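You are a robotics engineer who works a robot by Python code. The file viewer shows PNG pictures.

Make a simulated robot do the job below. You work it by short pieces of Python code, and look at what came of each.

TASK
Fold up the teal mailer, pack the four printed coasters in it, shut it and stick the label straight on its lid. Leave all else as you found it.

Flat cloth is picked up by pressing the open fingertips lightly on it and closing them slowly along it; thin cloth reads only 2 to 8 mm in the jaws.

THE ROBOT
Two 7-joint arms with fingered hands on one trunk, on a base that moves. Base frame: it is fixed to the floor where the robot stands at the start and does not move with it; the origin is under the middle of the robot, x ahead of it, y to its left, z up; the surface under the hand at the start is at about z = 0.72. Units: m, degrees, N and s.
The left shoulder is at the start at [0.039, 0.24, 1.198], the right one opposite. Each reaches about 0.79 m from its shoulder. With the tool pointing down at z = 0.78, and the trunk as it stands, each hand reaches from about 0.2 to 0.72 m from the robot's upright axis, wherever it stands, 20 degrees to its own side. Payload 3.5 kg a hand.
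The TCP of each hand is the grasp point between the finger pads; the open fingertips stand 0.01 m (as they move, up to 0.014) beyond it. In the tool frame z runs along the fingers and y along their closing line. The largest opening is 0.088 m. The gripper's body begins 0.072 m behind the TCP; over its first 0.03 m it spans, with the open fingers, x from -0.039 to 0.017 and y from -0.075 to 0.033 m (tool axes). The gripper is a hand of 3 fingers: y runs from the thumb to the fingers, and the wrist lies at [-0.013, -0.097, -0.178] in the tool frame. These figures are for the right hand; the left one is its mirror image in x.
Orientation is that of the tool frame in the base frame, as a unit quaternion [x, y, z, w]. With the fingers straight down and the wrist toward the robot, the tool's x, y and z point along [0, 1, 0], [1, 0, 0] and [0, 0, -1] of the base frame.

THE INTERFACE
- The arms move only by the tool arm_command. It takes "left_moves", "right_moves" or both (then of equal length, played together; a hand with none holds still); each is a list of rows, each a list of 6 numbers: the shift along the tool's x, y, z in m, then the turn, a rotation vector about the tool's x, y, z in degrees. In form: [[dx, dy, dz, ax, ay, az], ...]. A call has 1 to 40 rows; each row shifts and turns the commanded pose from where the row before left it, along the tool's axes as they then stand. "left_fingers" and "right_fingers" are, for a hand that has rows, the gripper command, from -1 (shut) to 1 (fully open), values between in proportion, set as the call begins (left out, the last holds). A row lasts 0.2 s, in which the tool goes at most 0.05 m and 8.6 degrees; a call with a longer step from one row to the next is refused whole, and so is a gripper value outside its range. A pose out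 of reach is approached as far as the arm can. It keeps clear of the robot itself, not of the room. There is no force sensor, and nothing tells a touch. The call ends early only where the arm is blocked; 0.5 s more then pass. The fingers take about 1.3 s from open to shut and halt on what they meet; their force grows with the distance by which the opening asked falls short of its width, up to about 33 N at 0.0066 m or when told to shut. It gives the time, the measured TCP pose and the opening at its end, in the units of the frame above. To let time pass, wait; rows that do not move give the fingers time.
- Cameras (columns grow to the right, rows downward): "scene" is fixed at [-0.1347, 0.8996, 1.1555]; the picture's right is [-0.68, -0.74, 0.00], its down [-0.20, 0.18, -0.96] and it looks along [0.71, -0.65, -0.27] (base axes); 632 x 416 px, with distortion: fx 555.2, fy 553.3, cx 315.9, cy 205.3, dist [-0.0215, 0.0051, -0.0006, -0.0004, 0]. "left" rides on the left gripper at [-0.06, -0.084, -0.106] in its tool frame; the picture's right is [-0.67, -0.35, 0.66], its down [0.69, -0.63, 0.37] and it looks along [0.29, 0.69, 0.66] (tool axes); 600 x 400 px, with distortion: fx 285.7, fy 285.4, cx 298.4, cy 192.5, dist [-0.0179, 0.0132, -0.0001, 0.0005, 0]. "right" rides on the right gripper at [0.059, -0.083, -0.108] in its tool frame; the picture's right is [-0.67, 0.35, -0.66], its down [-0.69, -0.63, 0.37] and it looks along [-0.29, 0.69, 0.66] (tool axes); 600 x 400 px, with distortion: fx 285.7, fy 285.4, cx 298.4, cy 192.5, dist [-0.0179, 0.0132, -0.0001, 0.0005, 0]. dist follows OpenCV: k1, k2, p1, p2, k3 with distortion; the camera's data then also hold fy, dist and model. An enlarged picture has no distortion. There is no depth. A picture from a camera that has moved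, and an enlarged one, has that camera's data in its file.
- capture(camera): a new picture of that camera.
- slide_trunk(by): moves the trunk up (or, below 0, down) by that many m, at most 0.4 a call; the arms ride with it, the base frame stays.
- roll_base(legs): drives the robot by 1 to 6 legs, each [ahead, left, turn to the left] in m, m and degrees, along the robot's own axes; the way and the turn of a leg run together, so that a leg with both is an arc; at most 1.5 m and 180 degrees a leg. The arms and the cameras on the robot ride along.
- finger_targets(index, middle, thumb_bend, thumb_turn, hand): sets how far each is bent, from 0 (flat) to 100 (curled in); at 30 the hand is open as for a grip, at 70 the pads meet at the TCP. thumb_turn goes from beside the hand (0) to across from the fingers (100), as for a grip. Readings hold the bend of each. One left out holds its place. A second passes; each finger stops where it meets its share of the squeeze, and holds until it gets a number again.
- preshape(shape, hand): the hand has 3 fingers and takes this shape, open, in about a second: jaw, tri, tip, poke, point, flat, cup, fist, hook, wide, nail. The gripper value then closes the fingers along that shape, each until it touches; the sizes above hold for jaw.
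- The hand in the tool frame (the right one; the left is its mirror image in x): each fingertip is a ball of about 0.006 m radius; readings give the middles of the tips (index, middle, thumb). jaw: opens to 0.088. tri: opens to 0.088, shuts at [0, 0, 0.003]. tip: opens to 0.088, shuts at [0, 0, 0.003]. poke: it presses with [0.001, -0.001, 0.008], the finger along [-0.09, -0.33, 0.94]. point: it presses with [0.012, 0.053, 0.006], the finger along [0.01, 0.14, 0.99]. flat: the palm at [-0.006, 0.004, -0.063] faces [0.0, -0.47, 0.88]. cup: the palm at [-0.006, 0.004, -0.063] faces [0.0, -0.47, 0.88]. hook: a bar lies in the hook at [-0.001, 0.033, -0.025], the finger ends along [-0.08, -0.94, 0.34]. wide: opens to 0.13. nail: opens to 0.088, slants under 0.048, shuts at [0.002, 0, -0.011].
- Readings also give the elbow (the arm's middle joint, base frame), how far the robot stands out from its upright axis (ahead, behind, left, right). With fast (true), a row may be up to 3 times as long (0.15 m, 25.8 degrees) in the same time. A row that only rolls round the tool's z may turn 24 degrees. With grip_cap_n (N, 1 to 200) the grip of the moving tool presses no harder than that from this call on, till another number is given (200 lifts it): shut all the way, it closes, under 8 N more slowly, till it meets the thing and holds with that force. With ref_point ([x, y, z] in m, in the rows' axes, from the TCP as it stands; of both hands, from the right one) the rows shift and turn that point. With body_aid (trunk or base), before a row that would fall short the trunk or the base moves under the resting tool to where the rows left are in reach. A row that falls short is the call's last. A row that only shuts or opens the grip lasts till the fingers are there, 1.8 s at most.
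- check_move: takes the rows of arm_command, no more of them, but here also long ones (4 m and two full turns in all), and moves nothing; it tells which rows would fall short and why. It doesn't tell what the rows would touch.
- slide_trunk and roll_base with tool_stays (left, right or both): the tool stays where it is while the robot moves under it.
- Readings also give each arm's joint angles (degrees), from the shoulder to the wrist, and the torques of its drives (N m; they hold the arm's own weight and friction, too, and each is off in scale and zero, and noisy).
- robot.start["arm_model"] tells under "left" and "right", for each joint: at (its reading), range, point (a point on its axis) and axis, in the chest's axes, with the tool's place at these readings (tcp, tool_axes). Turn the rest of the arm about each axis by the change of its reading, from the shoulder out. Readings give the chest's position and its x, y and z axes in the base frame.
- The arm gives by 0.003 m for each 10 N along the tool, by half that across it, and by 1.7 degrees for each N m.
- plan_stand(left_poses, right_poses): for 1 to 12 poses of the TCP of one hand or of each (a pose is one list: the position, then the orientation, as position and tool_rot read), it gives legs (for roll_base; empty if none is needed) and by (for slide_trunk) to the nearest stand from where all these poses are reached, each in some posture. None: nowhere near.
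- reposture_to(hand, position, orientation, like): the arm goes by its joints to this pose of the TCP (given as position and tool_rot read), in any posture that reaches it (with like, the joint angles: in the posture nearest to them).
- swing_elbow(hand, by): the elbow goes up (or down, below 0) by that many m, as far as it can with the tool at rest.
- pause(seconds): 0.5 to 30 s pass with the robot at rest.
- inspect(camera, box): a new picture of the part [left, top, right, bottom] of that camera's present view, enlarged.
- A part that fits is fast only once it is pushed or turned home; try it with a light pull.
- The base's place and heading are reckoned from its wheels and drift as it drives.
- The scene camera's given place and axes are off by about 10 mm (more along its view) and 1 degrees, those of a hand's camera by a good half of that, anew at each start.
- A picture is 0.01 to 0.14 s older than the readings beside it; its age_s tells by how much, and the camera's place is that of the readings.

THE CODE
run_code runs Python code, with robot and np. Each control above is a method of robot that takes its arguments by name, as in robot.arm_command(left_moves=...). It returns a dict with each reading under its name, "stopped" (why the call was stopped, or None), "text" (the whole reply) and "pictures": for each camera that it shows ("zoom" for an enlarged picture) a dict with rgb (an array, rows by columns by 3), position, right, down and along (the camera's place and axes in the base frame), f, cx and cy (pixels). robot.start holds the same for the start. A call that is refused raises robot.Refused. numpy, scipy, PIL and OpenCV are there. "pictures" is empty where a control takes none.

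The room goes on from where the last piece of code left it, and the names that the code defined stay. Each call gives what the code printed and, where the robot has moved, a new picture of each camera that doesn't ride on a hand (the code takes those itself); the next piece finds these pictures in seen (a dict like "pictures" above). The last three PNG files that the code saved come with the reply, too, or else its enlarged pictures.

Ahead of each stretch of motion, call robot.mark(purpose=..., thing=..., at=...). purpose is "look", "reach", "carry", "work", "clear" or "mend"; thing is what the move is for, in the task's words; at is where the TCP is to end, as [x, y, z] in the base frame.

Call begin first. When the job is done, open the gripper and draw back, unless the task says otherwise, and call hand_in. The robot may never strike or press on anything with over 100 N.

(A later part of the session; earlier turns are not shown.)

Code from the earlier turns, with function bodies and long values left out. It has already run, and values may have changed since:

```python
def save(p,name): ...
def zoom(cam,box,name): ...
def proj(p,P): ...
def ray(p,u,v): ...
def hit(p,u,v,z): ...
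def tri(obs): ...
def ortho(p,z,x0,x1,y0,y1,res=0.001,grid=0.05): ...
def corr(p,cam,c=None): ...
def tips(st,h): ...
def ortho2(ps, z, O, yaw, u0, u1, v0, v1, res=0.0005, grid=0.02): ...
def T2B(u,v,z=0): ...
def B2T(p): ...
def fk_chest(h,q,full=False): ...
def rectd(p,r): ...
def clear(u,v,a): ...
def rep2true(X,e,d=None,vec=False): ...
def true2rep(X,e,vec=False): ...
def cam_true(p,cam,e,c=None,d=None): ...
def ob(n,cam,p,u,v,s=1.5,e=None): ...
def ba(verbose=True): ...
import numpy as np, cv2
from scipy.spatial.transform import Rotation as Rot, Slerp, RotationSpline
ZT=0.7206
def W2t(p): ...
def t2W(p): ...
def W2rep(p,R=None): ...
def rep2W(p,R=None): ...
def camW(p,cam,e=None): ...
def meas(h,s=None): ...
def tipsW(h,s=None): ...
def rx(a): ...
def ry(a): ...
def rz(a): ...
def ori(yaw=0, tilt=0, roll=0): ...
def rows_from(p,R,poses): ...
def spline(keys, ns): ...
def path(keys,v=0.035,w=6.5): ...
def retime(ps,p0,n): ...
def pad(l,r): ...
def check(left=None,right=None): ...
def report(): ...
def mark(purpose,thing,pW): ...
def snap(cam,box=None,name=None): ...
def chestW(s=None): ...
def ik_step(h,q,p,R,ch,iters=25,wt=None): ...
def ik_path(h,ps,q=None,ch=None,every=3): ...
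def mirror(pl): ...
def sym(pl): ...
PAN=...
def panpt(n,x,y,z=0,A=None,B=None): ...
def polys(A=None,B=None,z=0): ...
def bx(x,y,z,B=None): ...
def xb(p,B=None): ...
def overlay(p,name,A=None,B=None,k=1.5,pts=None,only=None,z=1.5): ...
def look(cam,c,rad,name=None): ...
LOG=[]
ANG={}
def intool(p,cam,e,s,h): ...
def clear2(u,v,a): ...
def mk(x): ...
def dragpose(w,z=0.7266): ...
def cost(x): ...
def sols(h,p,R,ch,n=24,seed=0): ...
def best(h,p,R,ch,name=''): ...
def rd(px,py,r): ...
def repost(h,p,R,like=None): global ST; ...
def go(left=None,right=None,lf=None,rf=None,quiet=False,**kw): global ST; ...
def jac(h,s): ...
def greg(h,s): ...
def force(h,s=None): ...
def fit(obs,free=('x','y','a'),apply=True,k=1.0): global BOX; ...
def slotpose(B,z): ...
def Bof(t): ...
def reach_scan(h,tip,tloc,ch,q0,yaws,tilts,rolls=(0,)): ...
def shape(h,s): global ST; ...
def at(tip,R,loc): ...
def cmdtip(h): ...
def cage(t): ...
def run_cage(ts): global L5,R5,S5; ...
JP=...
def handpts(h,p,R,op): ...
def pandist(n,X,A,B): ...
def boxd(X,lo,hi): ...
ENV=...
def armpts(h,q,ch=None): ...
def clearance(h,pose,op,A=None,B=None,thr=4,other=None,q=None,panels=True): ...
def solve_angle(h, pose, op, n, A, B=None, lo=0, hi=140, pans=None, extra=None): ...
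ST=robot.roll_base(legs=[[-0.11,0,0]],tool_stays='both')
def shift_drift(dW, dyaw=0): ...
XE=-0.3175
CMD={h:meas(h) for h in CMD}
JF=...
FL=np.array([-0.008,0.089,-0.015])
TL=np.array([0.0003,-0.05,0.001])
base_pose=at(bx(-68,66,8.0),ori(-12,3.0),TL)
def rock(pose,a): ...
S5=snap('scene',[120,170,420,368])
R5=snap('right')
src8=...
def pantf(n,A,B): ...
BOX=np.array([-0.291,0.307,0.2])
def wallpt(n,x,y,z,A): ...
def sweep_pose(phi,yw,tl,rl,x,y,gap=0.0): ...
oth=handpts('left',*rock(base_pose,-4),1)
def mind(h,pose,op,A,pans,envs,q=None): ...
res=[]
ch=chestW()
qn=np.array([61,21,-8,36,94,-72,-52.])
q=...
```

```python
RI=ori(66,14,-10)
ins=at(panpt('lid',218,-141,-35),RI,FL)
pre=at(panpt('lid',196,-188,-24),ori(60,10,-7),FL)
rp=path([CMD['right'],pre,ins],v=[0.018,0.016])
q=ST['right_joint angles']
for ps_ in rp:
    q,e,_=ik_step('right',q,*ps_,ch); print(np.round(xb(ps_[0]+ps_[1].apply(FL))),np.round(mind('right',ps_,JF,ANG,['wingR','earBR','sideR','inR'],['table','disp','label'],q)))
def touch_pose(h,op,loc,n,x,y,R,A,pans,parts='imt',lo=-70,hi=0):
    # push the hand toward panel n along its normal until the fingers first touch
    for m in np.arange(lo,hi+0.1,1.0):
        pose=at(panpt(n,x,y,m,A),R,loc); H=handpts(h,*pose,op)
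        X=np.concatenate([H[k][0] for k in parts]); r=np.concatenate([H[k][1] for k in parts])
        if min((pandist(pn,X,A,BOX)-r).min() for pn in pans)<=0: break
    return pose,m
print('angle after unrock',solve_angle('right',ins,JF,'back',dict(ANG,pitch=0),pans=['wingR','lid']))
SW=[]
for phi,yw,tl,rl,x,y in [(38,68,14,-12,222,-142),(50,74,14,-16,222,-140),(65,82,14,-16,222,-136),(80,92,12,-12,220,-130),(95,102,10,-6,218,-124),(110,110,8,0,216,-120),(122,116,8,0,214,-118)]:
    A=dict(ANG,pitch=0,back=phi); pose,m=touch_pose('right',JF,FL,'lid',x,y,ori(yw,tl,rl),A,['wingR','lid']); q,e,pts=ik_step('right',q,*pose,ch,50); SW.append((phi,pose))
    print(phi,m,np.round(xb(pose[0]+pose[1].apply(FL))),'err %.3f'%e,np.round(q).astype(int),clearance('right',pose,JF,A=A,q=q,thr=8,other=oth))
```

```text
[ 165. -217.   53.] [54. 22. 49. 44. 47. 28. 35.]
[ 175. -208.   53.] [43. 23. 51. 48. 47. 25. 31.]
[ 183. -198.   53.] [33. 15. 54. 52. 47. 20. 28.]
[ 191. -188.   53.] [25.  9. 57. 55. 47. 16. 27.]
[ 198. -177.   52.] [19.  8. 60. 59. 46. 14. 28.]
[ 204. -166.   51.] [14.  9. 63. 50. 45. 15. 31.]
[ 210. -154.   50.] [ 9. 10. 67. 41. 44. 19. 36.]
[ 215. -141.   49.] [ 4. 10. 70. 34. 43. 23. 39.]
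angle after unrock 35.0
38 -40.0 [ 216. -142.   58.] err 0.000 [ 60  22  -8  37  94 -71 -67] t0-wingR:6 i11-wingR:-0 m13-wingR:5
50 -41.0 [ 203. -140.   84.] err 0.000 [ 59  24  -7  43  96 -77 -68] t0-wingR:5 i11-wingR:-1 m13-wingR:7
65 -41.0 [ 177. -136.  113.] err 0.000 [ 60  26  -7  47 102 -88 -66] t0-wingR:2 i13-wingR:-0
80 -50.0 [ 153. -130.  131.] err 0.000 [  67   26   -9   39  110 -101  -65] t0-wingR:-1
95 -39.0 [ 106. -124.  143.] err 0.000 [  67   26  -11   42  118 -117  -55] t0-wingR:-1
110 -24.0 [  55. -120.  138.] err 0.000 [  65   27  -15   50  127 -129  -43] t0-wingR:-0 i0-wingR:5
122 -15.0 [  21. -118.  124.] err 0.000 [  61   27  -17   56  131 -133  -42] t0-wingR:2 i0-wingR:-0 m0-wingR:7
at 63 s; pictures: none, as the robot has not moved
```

```python
JT=dict(JF,t=JP['t'])
q=ST['right_joint angles']; ok=True
for ps_ in rp:
    q,e,_=ik_step('right',q,*ps_,ch); d=mind('right',ps_,JT,ANG,['wingR','earBR','sideR','inR'],['table','disp','label'],q); ok&=min(d)>3; print(np.round(d))
assert ok
mark('reach','teal mailer lid',ins[0])
ST=robot.finger_targets(hand='right',thumb_bend=100,thumb_turn=87); LOG.append(ST); print(ST['right_fingertips'],ST['right_bend'])
go(right=rp); print(ST['right_fingertips'],ST['right_bend'])
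S5=snap('scene',[120,130,420,328]); overlay(S5,'o1.png',k=2,pts=tipsW('right')); R5=snap('right'); overlay(R5,'o2.png',k=2,pts=tipsW('right'))
```

```text
[54. 22. 63. 26. 38. 15. 33.]
[43. 24. 64. 34. 36. 20. 31.]
[33. 27. 66. 42. 34. 20. 28.]
[25. 30. 69. 50. 31. 16. 27.]
[19. 31. 73. 57. 29. 14. 28.]
[14. 32. 77. 50. 27. 15. 31.]
[ 9. 33. 80. 41. 24. 19. 36.]
[ 4. 33. 80. 34. 22. 23. 39.]
[[0.0097, 0.0803, -0.0204], [-0.0079, 0.0892, -0.0149], [0.0317, 0.0335, -0.0388]] [1.0, 0.0, 97.0, 9.0]
left W [-0.315   0.3603  0.7337] err mm [ 0.7 -1.1  0.1] rot [0.2 0.4 0.1] gap 0.077 bend [31.0, 30.0, 38.0, 97.0] q [ 22  30 -45 117   2 -74  73] elbow [-0.63  0.63  0.83]
right W [-0.1101  0.0902  0.7349] err mm [ 0.2 -1.6  1.9] rot [-0.5  0.4 -0. ] gap 0.0394 bend [1.0, 0.0, 98.0, 8.0] q [ 58  22  -9  40  93 -70 -63] elbow [-0.47 -0.03  0.93]
[[0.0097, 0.0803, -0.0204], [-0.0079, 0.0892, -0.0149], [0.0304, 0.0331, -0.0389]] [1.0, 0.0, 98.0, 8.0]
at 67 s; pictures: scene, o1.png, o2.png
```

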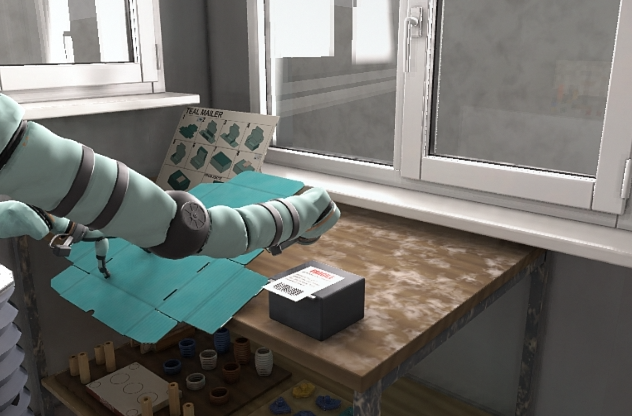

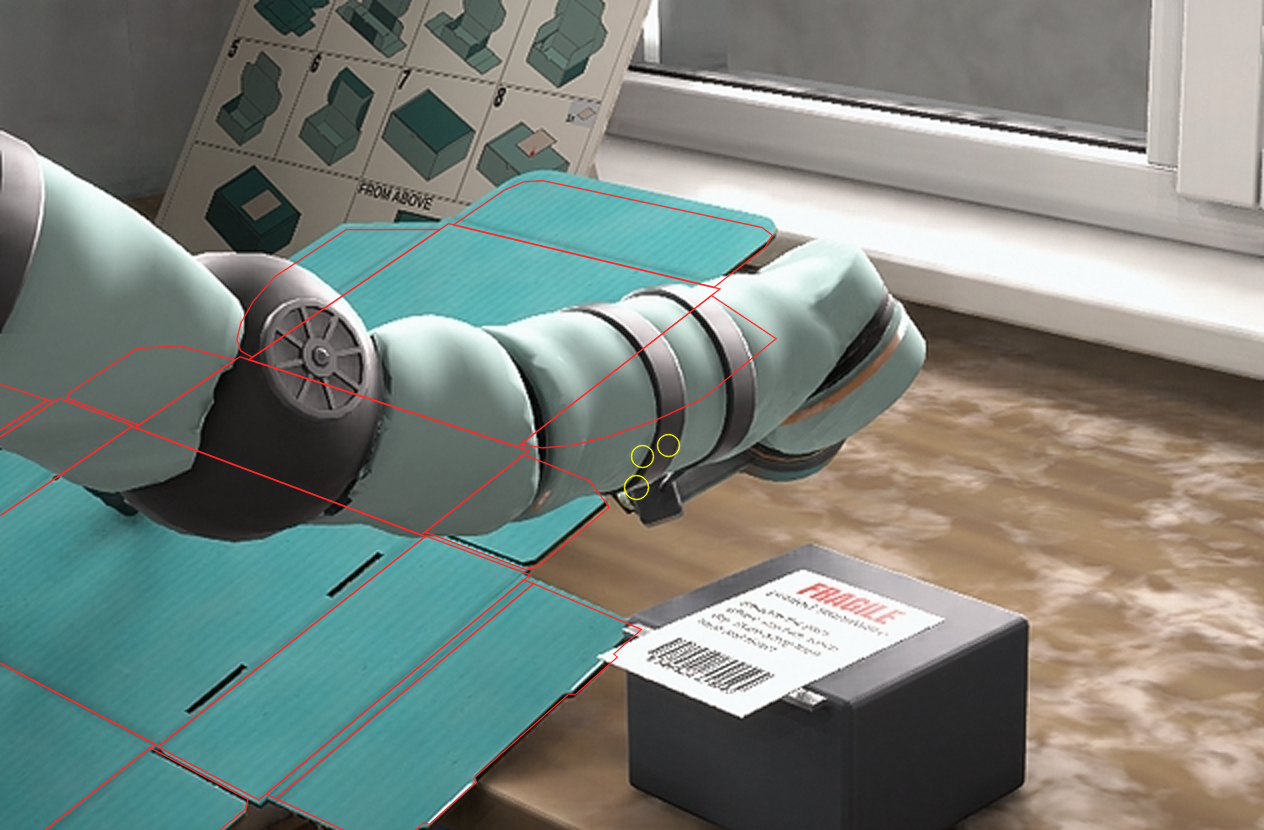

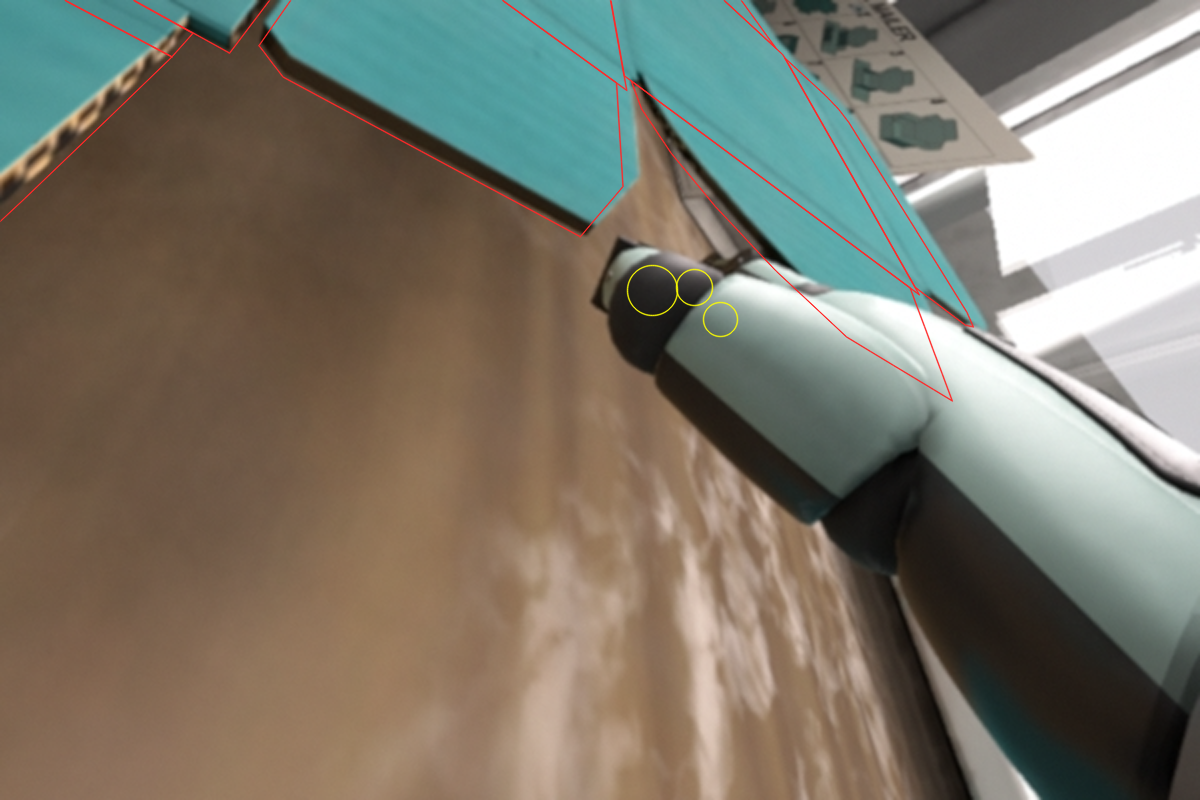

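```python
JT=dict(JF,t=[(30,33,-39,6),(35,21,-45,7),(28,-2,-58,9),(20,-12,-72,13),(12,-20,-82,13)])
hold=at(bx(-68,66,10.0),ori(-12,-3.2),TL); print(xb(hold[0]+hold[1].apply([[-0.0045,0.047,0.003],[0.008,0.05,0.003]])))
lp=[rock(base_pose,a) for a in (18,15,11.5,8,4.5,1.5)]+path([rock(base_pose,1.5),hold],v=0.003,w=2.6)
rp=retime(path([CMD['right'],SW[0][1]],v=0.01),CMD['right'],len(lp))
check(left=lp,right=rp)
mark('work','teal mailer back wall',SW[-1][1][0])
go(left=lp,right=rp); print(xb(tipsW('left')),force('left')[0],force('right')[0],ST['right_fingertips'])
ANG.update(pitch=0,back=36)
S5=snap('scene',[60,110,390,328]); overlay(S5,'o1.png',k=2,pts=tipsW('left')); R5=snap('right'); overlay(R5,'o2.png',k=2,pts=tipsW('right')); L5=snap('left'); overlay(L5,'o3.png',k=2,pts=tipsW('left'))
```

```text
[[25.53803095 40.86545339  2.58843249]
 [31.10726652 52.4501662   2.42096797]]
every row is in reach
left fingertips at the last pose, as now bent (base frame): [[0.908, 0.426, 0.722], [0.922, 0.423, 0.722], [0.92, 0.52, 0.73]]
right fingertips at the last pose, as now bent (base frame): [[0.746, 0.235, 0.778], [0.751, 0.214, 0.779], [0.704, 0.268, 0.78]]
left W [-0.3086  0.3614  0.7341] err mm [ 1.8 -0.6  5.3] rot [ 0.2 -1.1  0.4] gap 0.0869 bend [31.0, 29.0, 30.0, 97.0] q [ 32  26 -36 111  42 -99  69] elbow [-0.58  0.6   0.85]
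right W [-0.106   0.0869  0.7401] err mm [-0.6 -2.3 -1.3] rot [-0.2  0.3 -0.4] gap 0.0392 bend [2.0, 1.0, 98.0, 9.0] q [ 59  22  -8  38  94 -71 -66] elbow [-0.46 -0.03  0.94]
[[ 28.62354216  39.89322595   8.02581931]
 [ 34.57448923  53.66565132   8.10661697]
 [-67.21058343  65.43850125  14.25633139]] [-2.4  3.  17.4] [-1.3 -2.5 -0.1] [[0.0091, 0.0792, -0.0195], [-0.009, 0.0884, -0.0158], [0.0304, 0.0331, -0.0389]]
at 72 s; pictures: scene, o1.png, o2.png, o3.png
```

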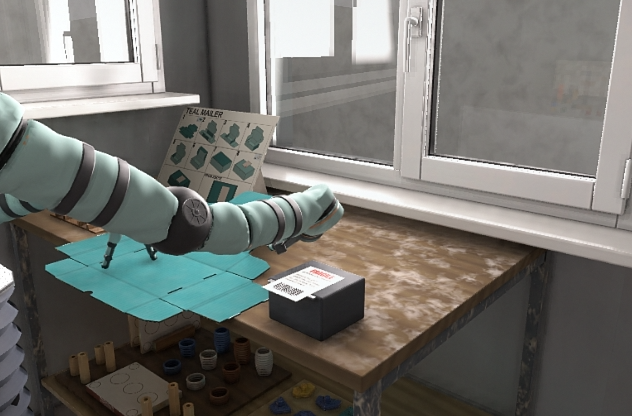

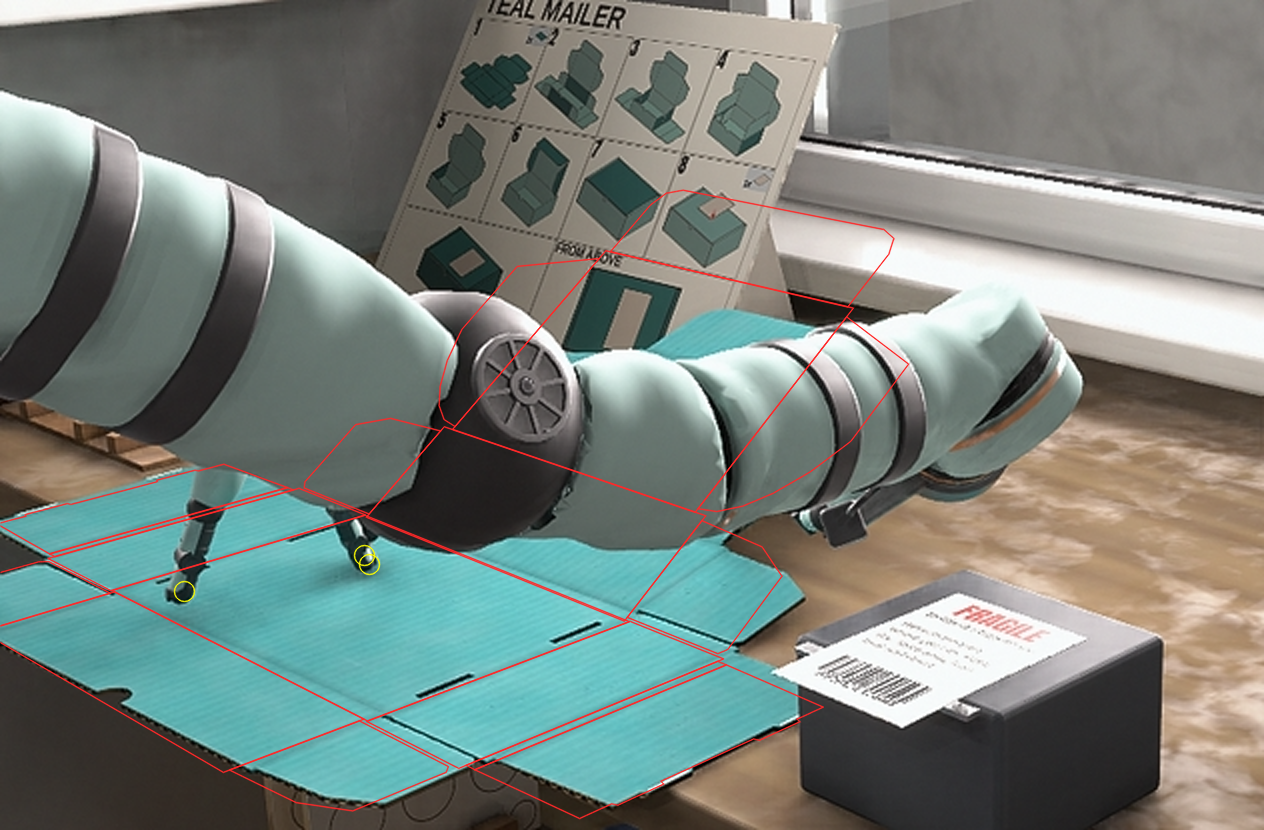

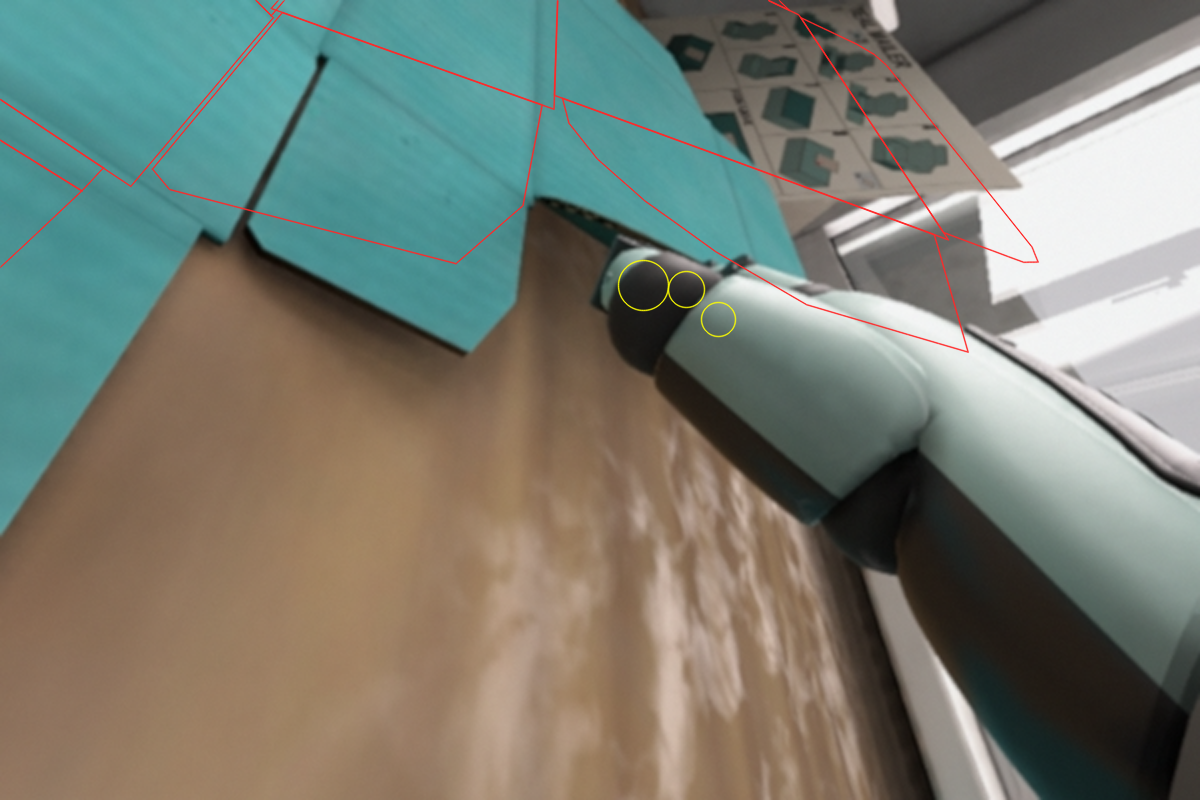

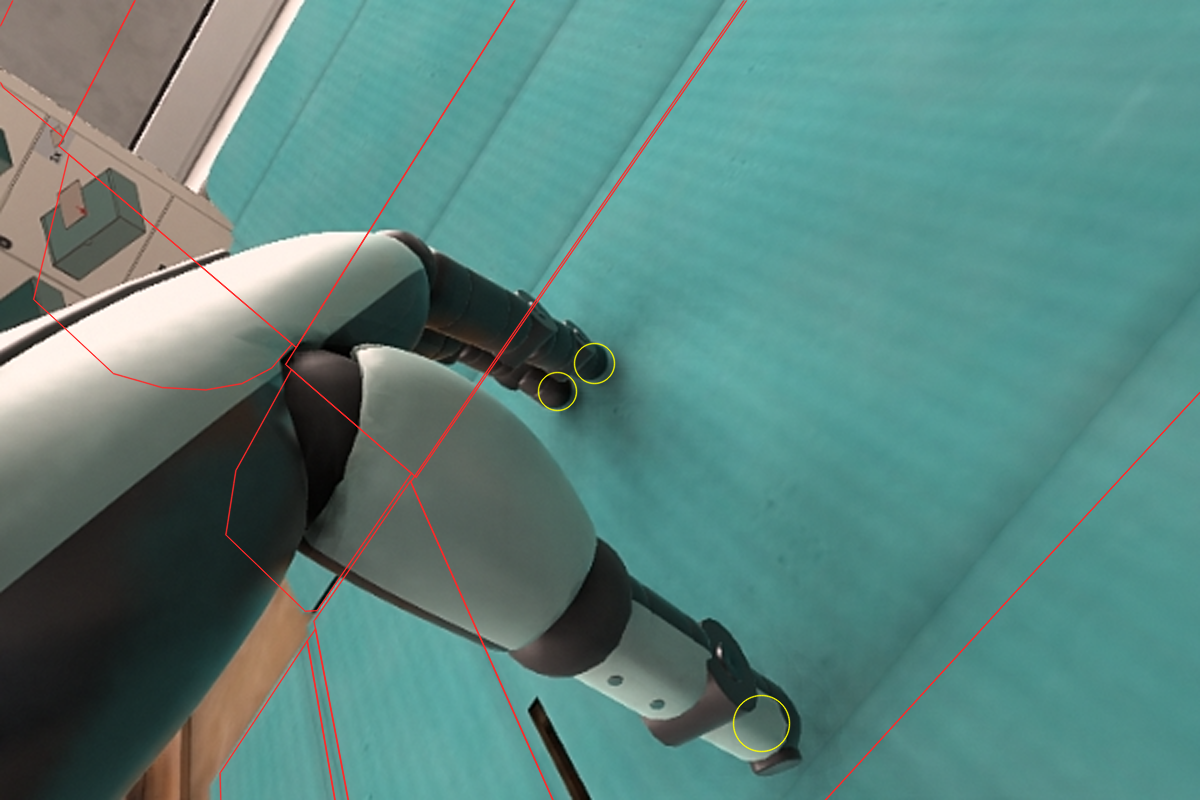

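```python
ANG.update(back=18,wingR=40)
fit([(S5,'base',(42,-117,1.5),(576,632)),(S5,'base',(-42,-117,1.5),(445,685)),(S5,'inR',(-73.5,-274,1.5),(612,805)),(S5,'earBR',(134,-195,1.5),(804,597)),(S5,'base',(42,117,1.5),(308,535)),
 (R5,'earBR',(134,-195,1.5),(466,349)),(R5,'earBR',(146,-170,1.5),(516,301)),(R5,'lid',(155,-111.5,1.5),(537,196)),(R5,'sideR',(80,-196,1.5),(222,238)),(S5,'tuck',(365,96,1.5),(718,311))],free=('x','y','a','back','lid'),k=2)
print('wing from contact',solve_angle('right',meas('right'),JT,'wingR',ANG,hi=120))
ANG['wingR']=solve_angle('right',meas('right'),JT,'wingR',ANG,hi=120)
Rl,t=pantf('lid',ANG,BOX); print(Rl.inv().apply(tipsW('right')-t)*1000)
overlay(S5,'o1.png',k=2,pts=tipsW('right')); R6=snap('right',[220,60,460,220]); overlay(R6,'o2.png',k=2)
```

```text
{'x': -285.4, 'y': 307.5, 'a': 2.7, 'back': 11.7, 'lid': 4.6} res mm [[1.1, 0.1], [0.9, 0.1], [1.1, 0.1], [1.3, -0.2], [3.2, -1.6], [-0.2, -0.4], [-2.2, -1.0], [-0.7, -2.1], [0.2, -2.1], [-1.2, 0.4]]
wing from contact 41.0
[[ 195.40631536 -156.12958166   27.2040279 ]
 [ 215.69695446 -154.83054858   23.66249178]
 [ 156.82297865 -191.41482373   42.08817451]]
at 72 s; pictures: o1.png, o2.png
```

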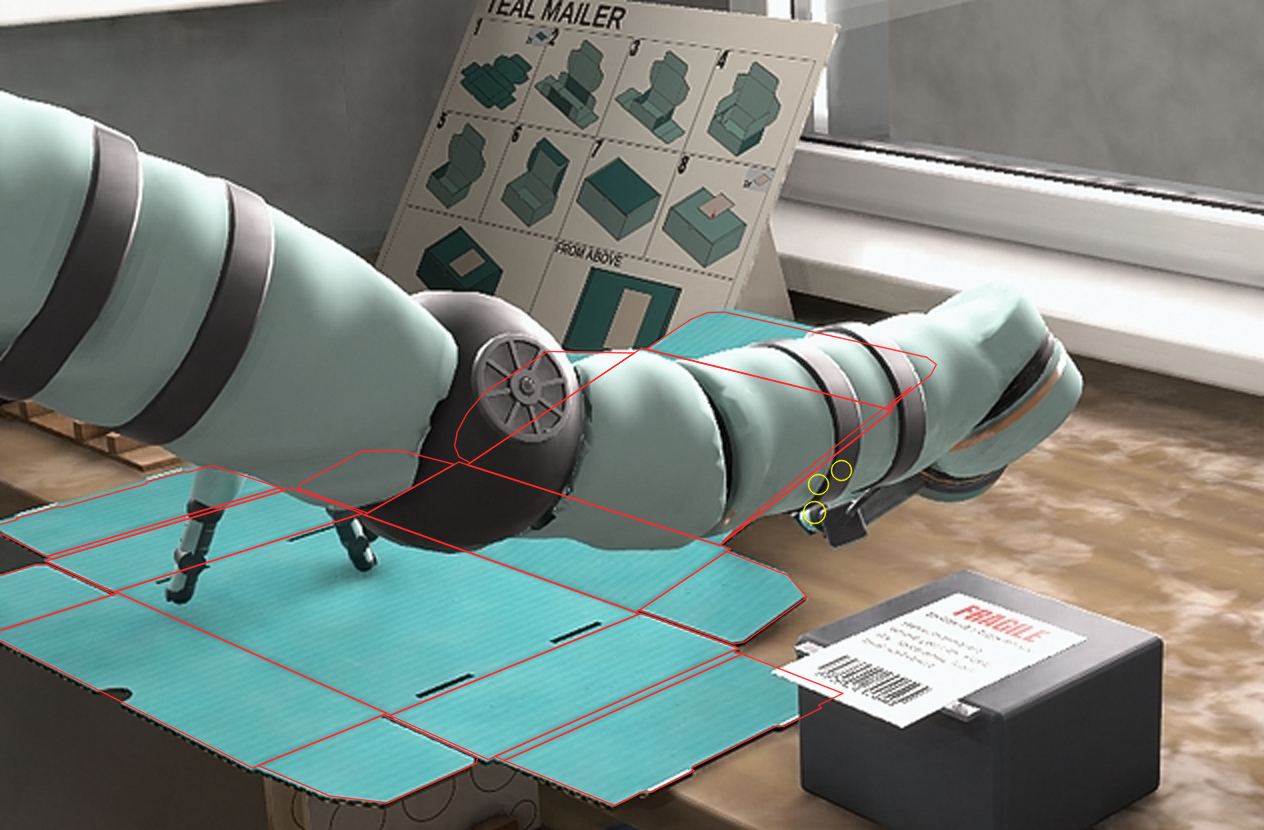

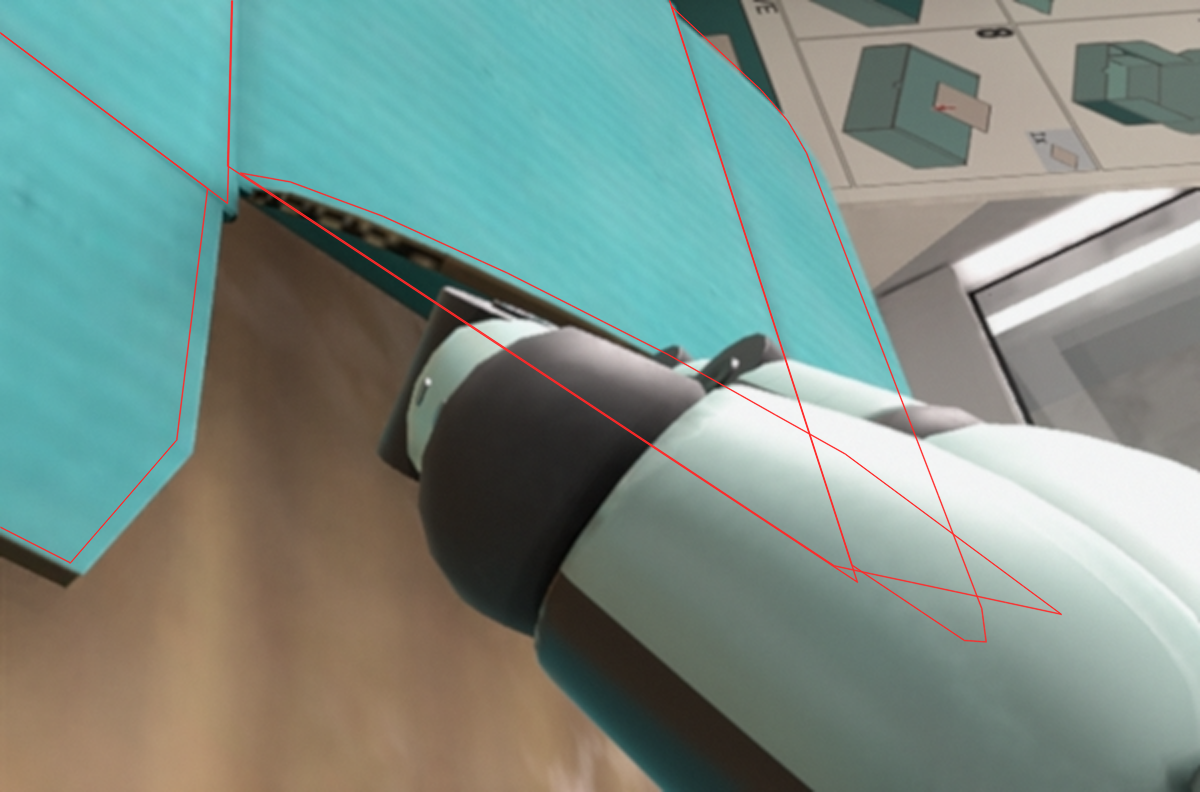

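```python
ANG['wingR']=39
def lp_(phi,x,y,z,yw,tl,rl,lid=4.6): return at(panpt('lid',x,y,z,dict(ANG,back=phi,lid=lid)),ori(yw,tl,rl),FL),phi
K=[lp_(11.7,217,-136,7,68,10,-12),lp_(11.7,218,-117,-7.5,68,7,-12),lp_(15,218,-101,-8.5,69,7,-12),lp_(28,218,-96,-9,71,9,-14),lp_(45,217,-96,-12,77,12,-16),lp_(65,216,-96,-17,87,13,-16),lp_(80,215,-96,-20,96,12,-12),lp_(92,214,-96,-20,104,10,-8)]
q=ST['right_joint angles']; ch=chestW(); oth=handpts('left',*meas('left'),1)
for pose,phi in K:
    q,e,pts=ik_step('right',q,*pose,ch,50); A=dict(ANG,back=phi)
    a=solve_angle('right',pose,JT,'back',A,pans=['lid'],hi=130); A['back']=a or phi
    w=solve_angle('right',pose,JT,'wingR',A,hi=100)
    print(phi,'lid contact at',a,'wing needs',w,np.round(xb(pose[0]+pose[1].apply(FL))),'err %.3f'%e,np.round(q).astype(int),np.round(mind('right',pose,JT,A,['earBR','sideR','inR'],['table','disp','label'],q)))
```

```text
11.7 lid contact at None wing needs 41.0 [ 211. -136.   41.] err 0.000 [ 63  20 -10  33  90 -68 -66] [25. 68. 69. 35. 37. 53.]
11.7 lid contact at 11.0 wing needs 101.0 [ 216. -117.   27.] err 0.000 [ 66  17 -13  28  86 -65 -66] [16. 66. 64. 21. 48. 61.]
15 lid contact at 23.0 wing needs 101.0 [ 215. -101.   34.] err 0.000 [ 66  17 -14  30  85 -65 -63] [10. 70. 71. 28. 61. 73.]
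28 lid contact at 39.0 wing needs 101.0 [204. -96.  63.] err 0.000 [ 61  19 -14  43  86 -69 -58] [19. 80. 91. 57. 78. 84.]
45 lid contact at 53.0 wing needs 101.0 [182. -96.  94.] err 0.000 [ 59  21 -12  50  92 -77 -60] [ 33.  95. 105.  87.  73.  86.]
65 lid contact at 71.0 wing needs 29.0 [148. -96. 121.] err 0.000 [ 60  23 -11  51 102 -89 -62] [ 49. 114. 120. 114.  76.  87.]
80 lid contact at 83.0 wing needs 21.0 [118. -96. 134.] err 0.000 [  64   24  -12   48  111 -102  -59] [ 59. 127. 133. 127.  89.  97.]
92 lid contact at 93.0 wing needs 35.0 [ 90. -96. 138.] err 0.000 [  67   24  -14   45  117 -112  -56] [ 63. 131. 142. 132. 102. 108.]
at 72 s; pictures: none, as the robot has not moved
```

```python
K=[lp_(11.7,217,-136,7,68,10,-12)]
for phi,x,y,yw,tl,rl in [(11.7,218,-118,68,8,-12),(16,218,-103,69,9,-12),(28,218,-97,71,11,-14),(45,217,-96,77,13,-16),(65,216,-96,87,13,-16),(80,215,-96,96,12,-12),(92,214,-96,104,10,-8)]:
    A=dict(ANG,back=phi); pose,m=touch_pose('right',JT,FL,'lid',x,y,ori(yw,tl,rl),A,['wingR','lid'],lo=-45); K.append((pose,phi))
    q,e,pts=ik_step('right',q,*pose,ch,50)
    print(phi,m,np.round(xb(pose[0]+pose[1].apply(FL))),'err %.3f'%e,np.round(q).astype(int),clearance('right',pose,JT,A=A,q=q,thr=6,other=oth),np.round(mind('right',pose,JT,A,['earBR','sideR','inR'],['table','disp','label'],q)))
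rp1=path([CMD['right']]+[k[0] for k in K[:4]],v=[0.012,0.012,0.01,0.016])
check(right=rp1)
```

```text
11.7 -12.0 [ 217. -118.   23.] err 0.000 [ 68  17 -11  21  89 -63 -72] i0-lid:3 i13-wingR:-1 m14-wingR:4 [10. 64. 57. 17. 41. 55.]
16 -26.0 [ 220. -103.   20.] err 0.004 [ 73  14 -11  11  92 -60 -80] t5-earBR:3 i7-lid:2 i16-wingR:-1 m16-wingR:5 palm-wingR:1 [ 3. 64. 51. 14. 41. 58.]
28 -33.0 [217. -97.  43.] err 0.000 [ 70  16 -11  19  92 -64 -78] i8-lid:2 i17-wingR:-0 palm-wingR:-4 [10. 75. 65. 37. 53. 68.]
45 -31.0 [197. -96.  82.] err 0.000 [ 64  19 -11  37  95 -74 -70] t3-wingR:4 i7-lid:-0 i7-wingR:-0 palm-wingR:1 [27. 90. 95. 74. 65. 82.]
65 -28.0 [159. -96. 117.] err 0.000 [ 63  22 -10  45 102 -88 -65] i4-lid:-1 i5-wingR:-1 [ 48. 112. 119. 110.  73.  85.]
80 -25.0 [123. -96. 133.] err 0.000 [  65   23  -11   45  110 -102  -61] i2-lid:-1 i3-wingR:-1 [ 60. 127. 133. 127.  89.  96.]
92 -23.0 [ 93. -96. 138.] err 0.000 [  68   24  -13   44  116 -113  -57] i0-lid:-0 i1-wingR:1 [ 63. 131. 142. 132. 103. 109.]
right hand would fall short: row 6 (row 6: the arm is stretched; short by 0.007 m and 1.0 degrees; another posture of the arm reaches the last pose; with body_aid the robot looks for a place from which the rows are in reach)
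right fingertips at the last pose, as now bent (base frame): [[0.8, 0.23, 0.761], [0.806, 0.211, 0.763], [0.757, 0.264, 0.766]]
at 72 s; pictures: scene
```

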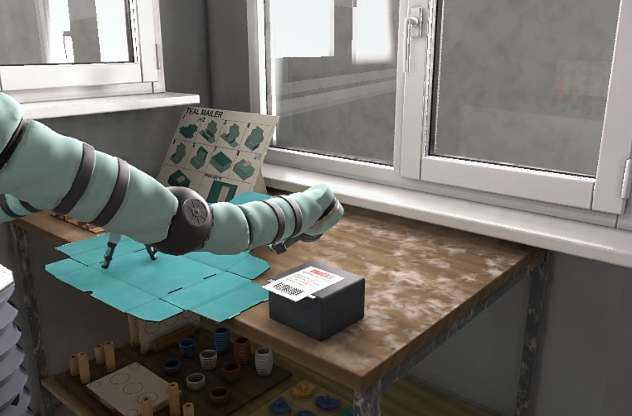

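```python
K=[lp_(11.7,216,-137,8,66,11,-11)]; q=ST['right_joint angles']
for phi,x,y,yw,tl,rl in [(11.7,215,-119,64,10,-10),(17,215,-106,64,11,-10),(29,215,-100,68,13,-13),(45,215,-98,77,14,-16),(65,215,-96,87,13,-16),(80,215,-96,96,12,-12),(92,214,-96,104,10,-8)]:
    A=dict(ANG,back=phi,wingR=46 if phi>12 else 41); pose,m=touch_pose('right',JT,FL,'lid',x,y,ori(yw,tl,rl),A,['wingR','lid'],lo=-45); K.append((pose,phi))
    q,e,pts=ik_step('right',q,*pose,ch,50)
    print(phi,m,np.round(xb(pose[0]+pose[1].apply(FL))),'err %.3f'%e,np.round(q).astype(int),clearance('right',pose,JT,A=A,q=q,thr=6,other=oth),np.round(mind('right',pose,JT,A,['earBR','sideR','inR'],['table','disp','label'],q)))
rp1=path([CMD['right']]+[k[0] for k in K[:5]],v=[0.012,0.012,0.01,0.014,0.018])
c=check(right=rp1)
if 'every row' in c['text']:
    go(right=rp1); print(force('left')[0],force('right')[0],ST['right_fingertips'])
    ANG.update(back=45,wingR=46)
    S5=snap('scene',[60,110,390,328]); overlay(S5,'o1.png',k=2); R5=snap('right'); overlay(R5,'o2.png',k=2,pts=tipsW('right')); L5=snap('left'); overlay(L5,'o3.png',k=2,pts=tipsW('left'))
```

```text
11.7 -11.0 [ 214. -119.   23.] err 0.000 [ 62  18 -12  33  86 -63 -62] i0-lid:2 i13-wingR:-0 m1-wingR:6 [ 8. 57. 53. 17. 34. 46.]
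17 -23.0 [ 216. -106.   24.] err 0.000 [ 63  16 -12  31  87 -61 -64] t3-earBR:3 i5-lid:-0 i7-wingR:-0 [ 3. 58. 51. 18. 37. 51.]
29 -29.0 [ 211. -100.   47.] err 0.000 [ 62  17 -10  35  89 -65 -67] i7-lid:0 i8-wingR:-0 palm-wingR:4 [ 9. 70. 64. 41. 48. 59.]
45 -29.0 [194. -98.  82.] err 0.000 [ 63  19  -9  37  95 -75 -71] i5-lid:0 i7-wingR:-0 [25. 87. 91. 74. 60. 78.]
65 -28.0 [158. -96. 116.] err 0.000 [ 63  22  -9  45 101 -89 -65] i4-lid:-1 i5-wingR:-1 [ 47. 111. 118. 109.  72.  84.]
80 -25.0 [123. -96. 133.] err 0.000 [  65   23  -10   45  109 -102  -61] i2-lid:-1 i3-wingR:-0 [ 60. 127. 133. 127.  89.  96.]
92 -23.0 [ 93. -96. 138.] err 0.000 [  67   23  -12   44  115 -114  -57] i0-lid:-0 i1-wingR:1 [ 63. 131. 142. 132. 103. 109.]
every row is in reach
right fingertips at the last pose, as now bent (base frame): [[0.793, 0.252, 0.799], [0.801, 0.233, 0.802], [0.746, 0.28, 0.801]]
left W [-0.3086  0.3628  0.7342] err mm [1.8 0.7 5.4] rot [ 0.4 -1.3  0.7] gap 0.0868 bend [31.0, 30.0, 30.0, 97.0] q [ 32  26 -36 111  41 -99  69] elbow [-0.58  0.6   0.85]
right W [-0.1022  0.1349  0.7647] err mm [ 1.6 -2.6 -0.9] rot [-0.8  0.2 -0.3] gap 0.0387 bend [6.0, 0.0, 98.0, 9.0] q [ 63  19  -9  38  94 -75 -69] elbow [-0.45 -0.01  0.95]
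[-0.4  5.9 17.7] [ 0.8 -4.3 -2.1] [[0.0088, 0.0754, -0.0158], [-0.0107, 0.0898, -0.0142], [0.0304, 0.0331, -0.0389]]
at 74 s; pictures: scene, o1.png, o2.png, o3.png
```

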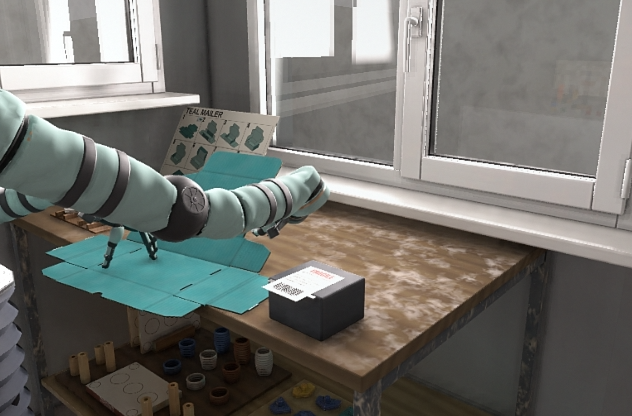

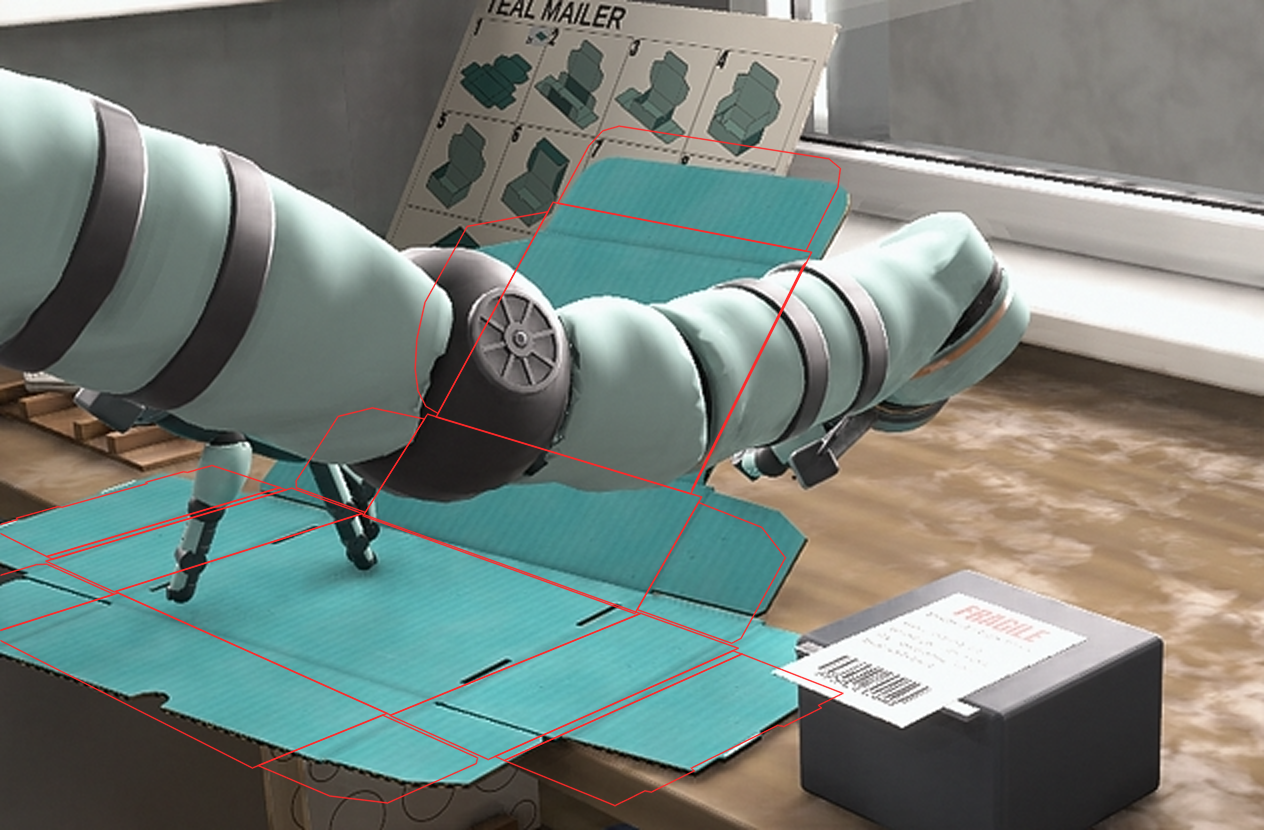

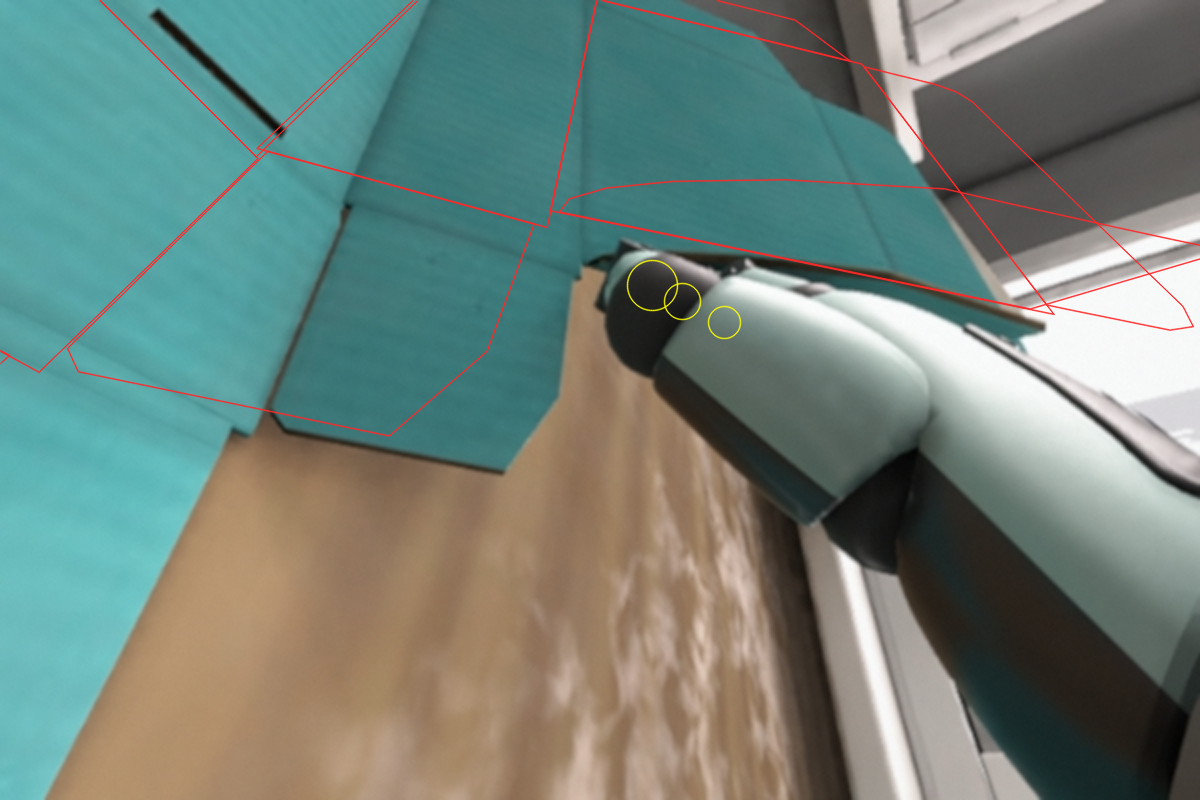

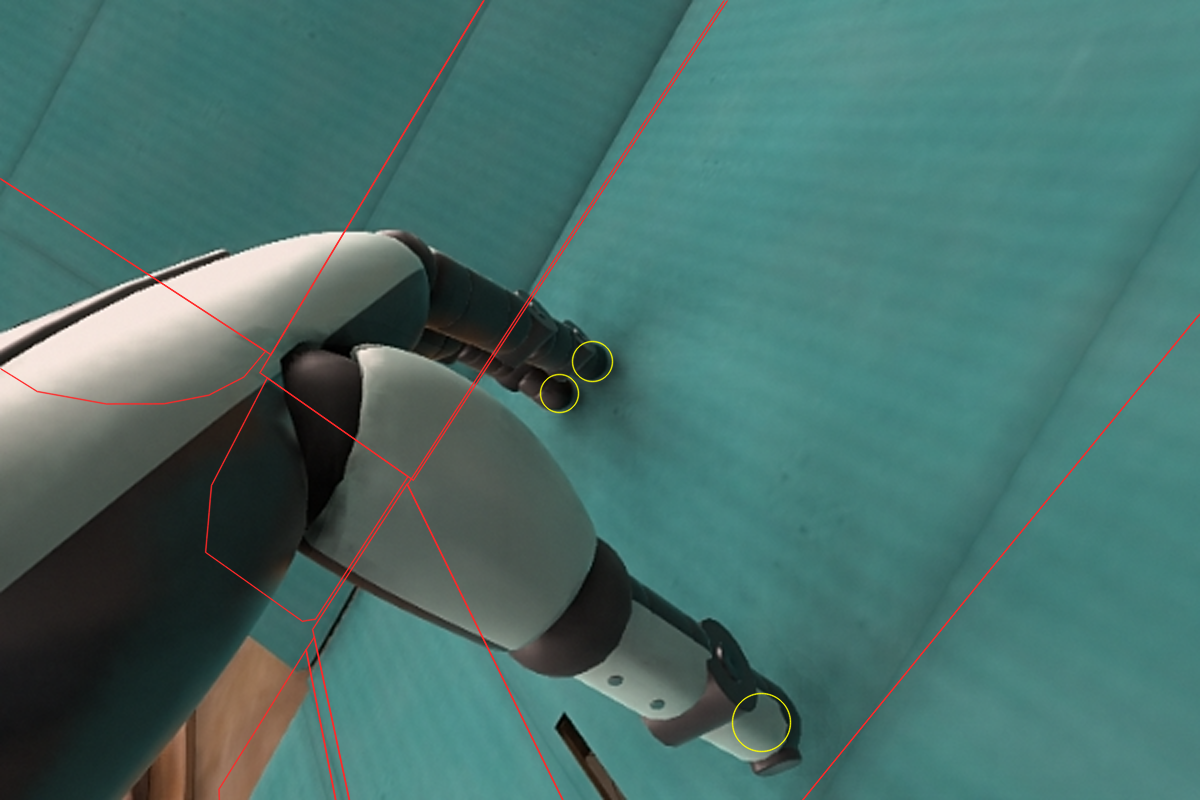

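```python
BOX[2]=9; ANG.update(back=38)
fit([(S5,'base',(42,-117,1.5),(597,615)),(S5,'base',(-42,-117,1.5),(485,671)),(S5,'inR',(-73.5,-274,1.5),(694,769)),(S5,'earBR',(134,-195,1.5),(806,540)),(S5,'base',(42,117,1.5),(294,534)),(S5,'front',(-152,120,1.5),(-1,0)) if False else (S5,'sideR',(-80,-196,1.5),(545,737)),
 (R5,'earBR',(134,-195,1.5),(503,470)),(R5,'earBR',(146,-170,1.5),(558,397)),(R5,'lid',(155,-111.5,1.5),(583,262)),(R5,'sideR',(80,-196,1.5),(249,433)),(R5,'base',(42,-117,1.5),(219,73)),(R5,'lid',(307,111.5,1.5),(806,90)),(R5,'wingR',(279,-176,1.5),(1044,323)),(S5,'lid',(307,107,1.5),(549,229))],free=('x','y','a','back','lid','wingR'),k=2)
overlay(S5,'o1.png',k=2); overlay(R5,'o2.png',k=2)
print('edge in box frame',[np.round(xb([XE,y,ZT])) for y in (0.2,0.3,0.4)])
```

```text
{'x': -278.9, 'y': 309.6, 'a': 9.9, 'back': 34.9, 'lid': 5.6, 'wingR': 54.9} res mm [[0.9, 0.6], [0.2, 0.7], [-0.6, 2.4], [0.5, 1.4], [0.5, 0.1], [3.4, 0.8], [-0.4, -0.5], [-1.4, -0.6], [0.5, -0.6], [0.3, -3.1], [1.6, -0.5], [2.8, 1.5], [0.3, 0.0], [-2.0, 2.5]]
edge in box frame [array([ -57., -101.,    0.]), array([-40.,  -3.,   0.]), array([-23.,  96.,   0.])]
at 74 s; pictures: o1.png, o2.png
```

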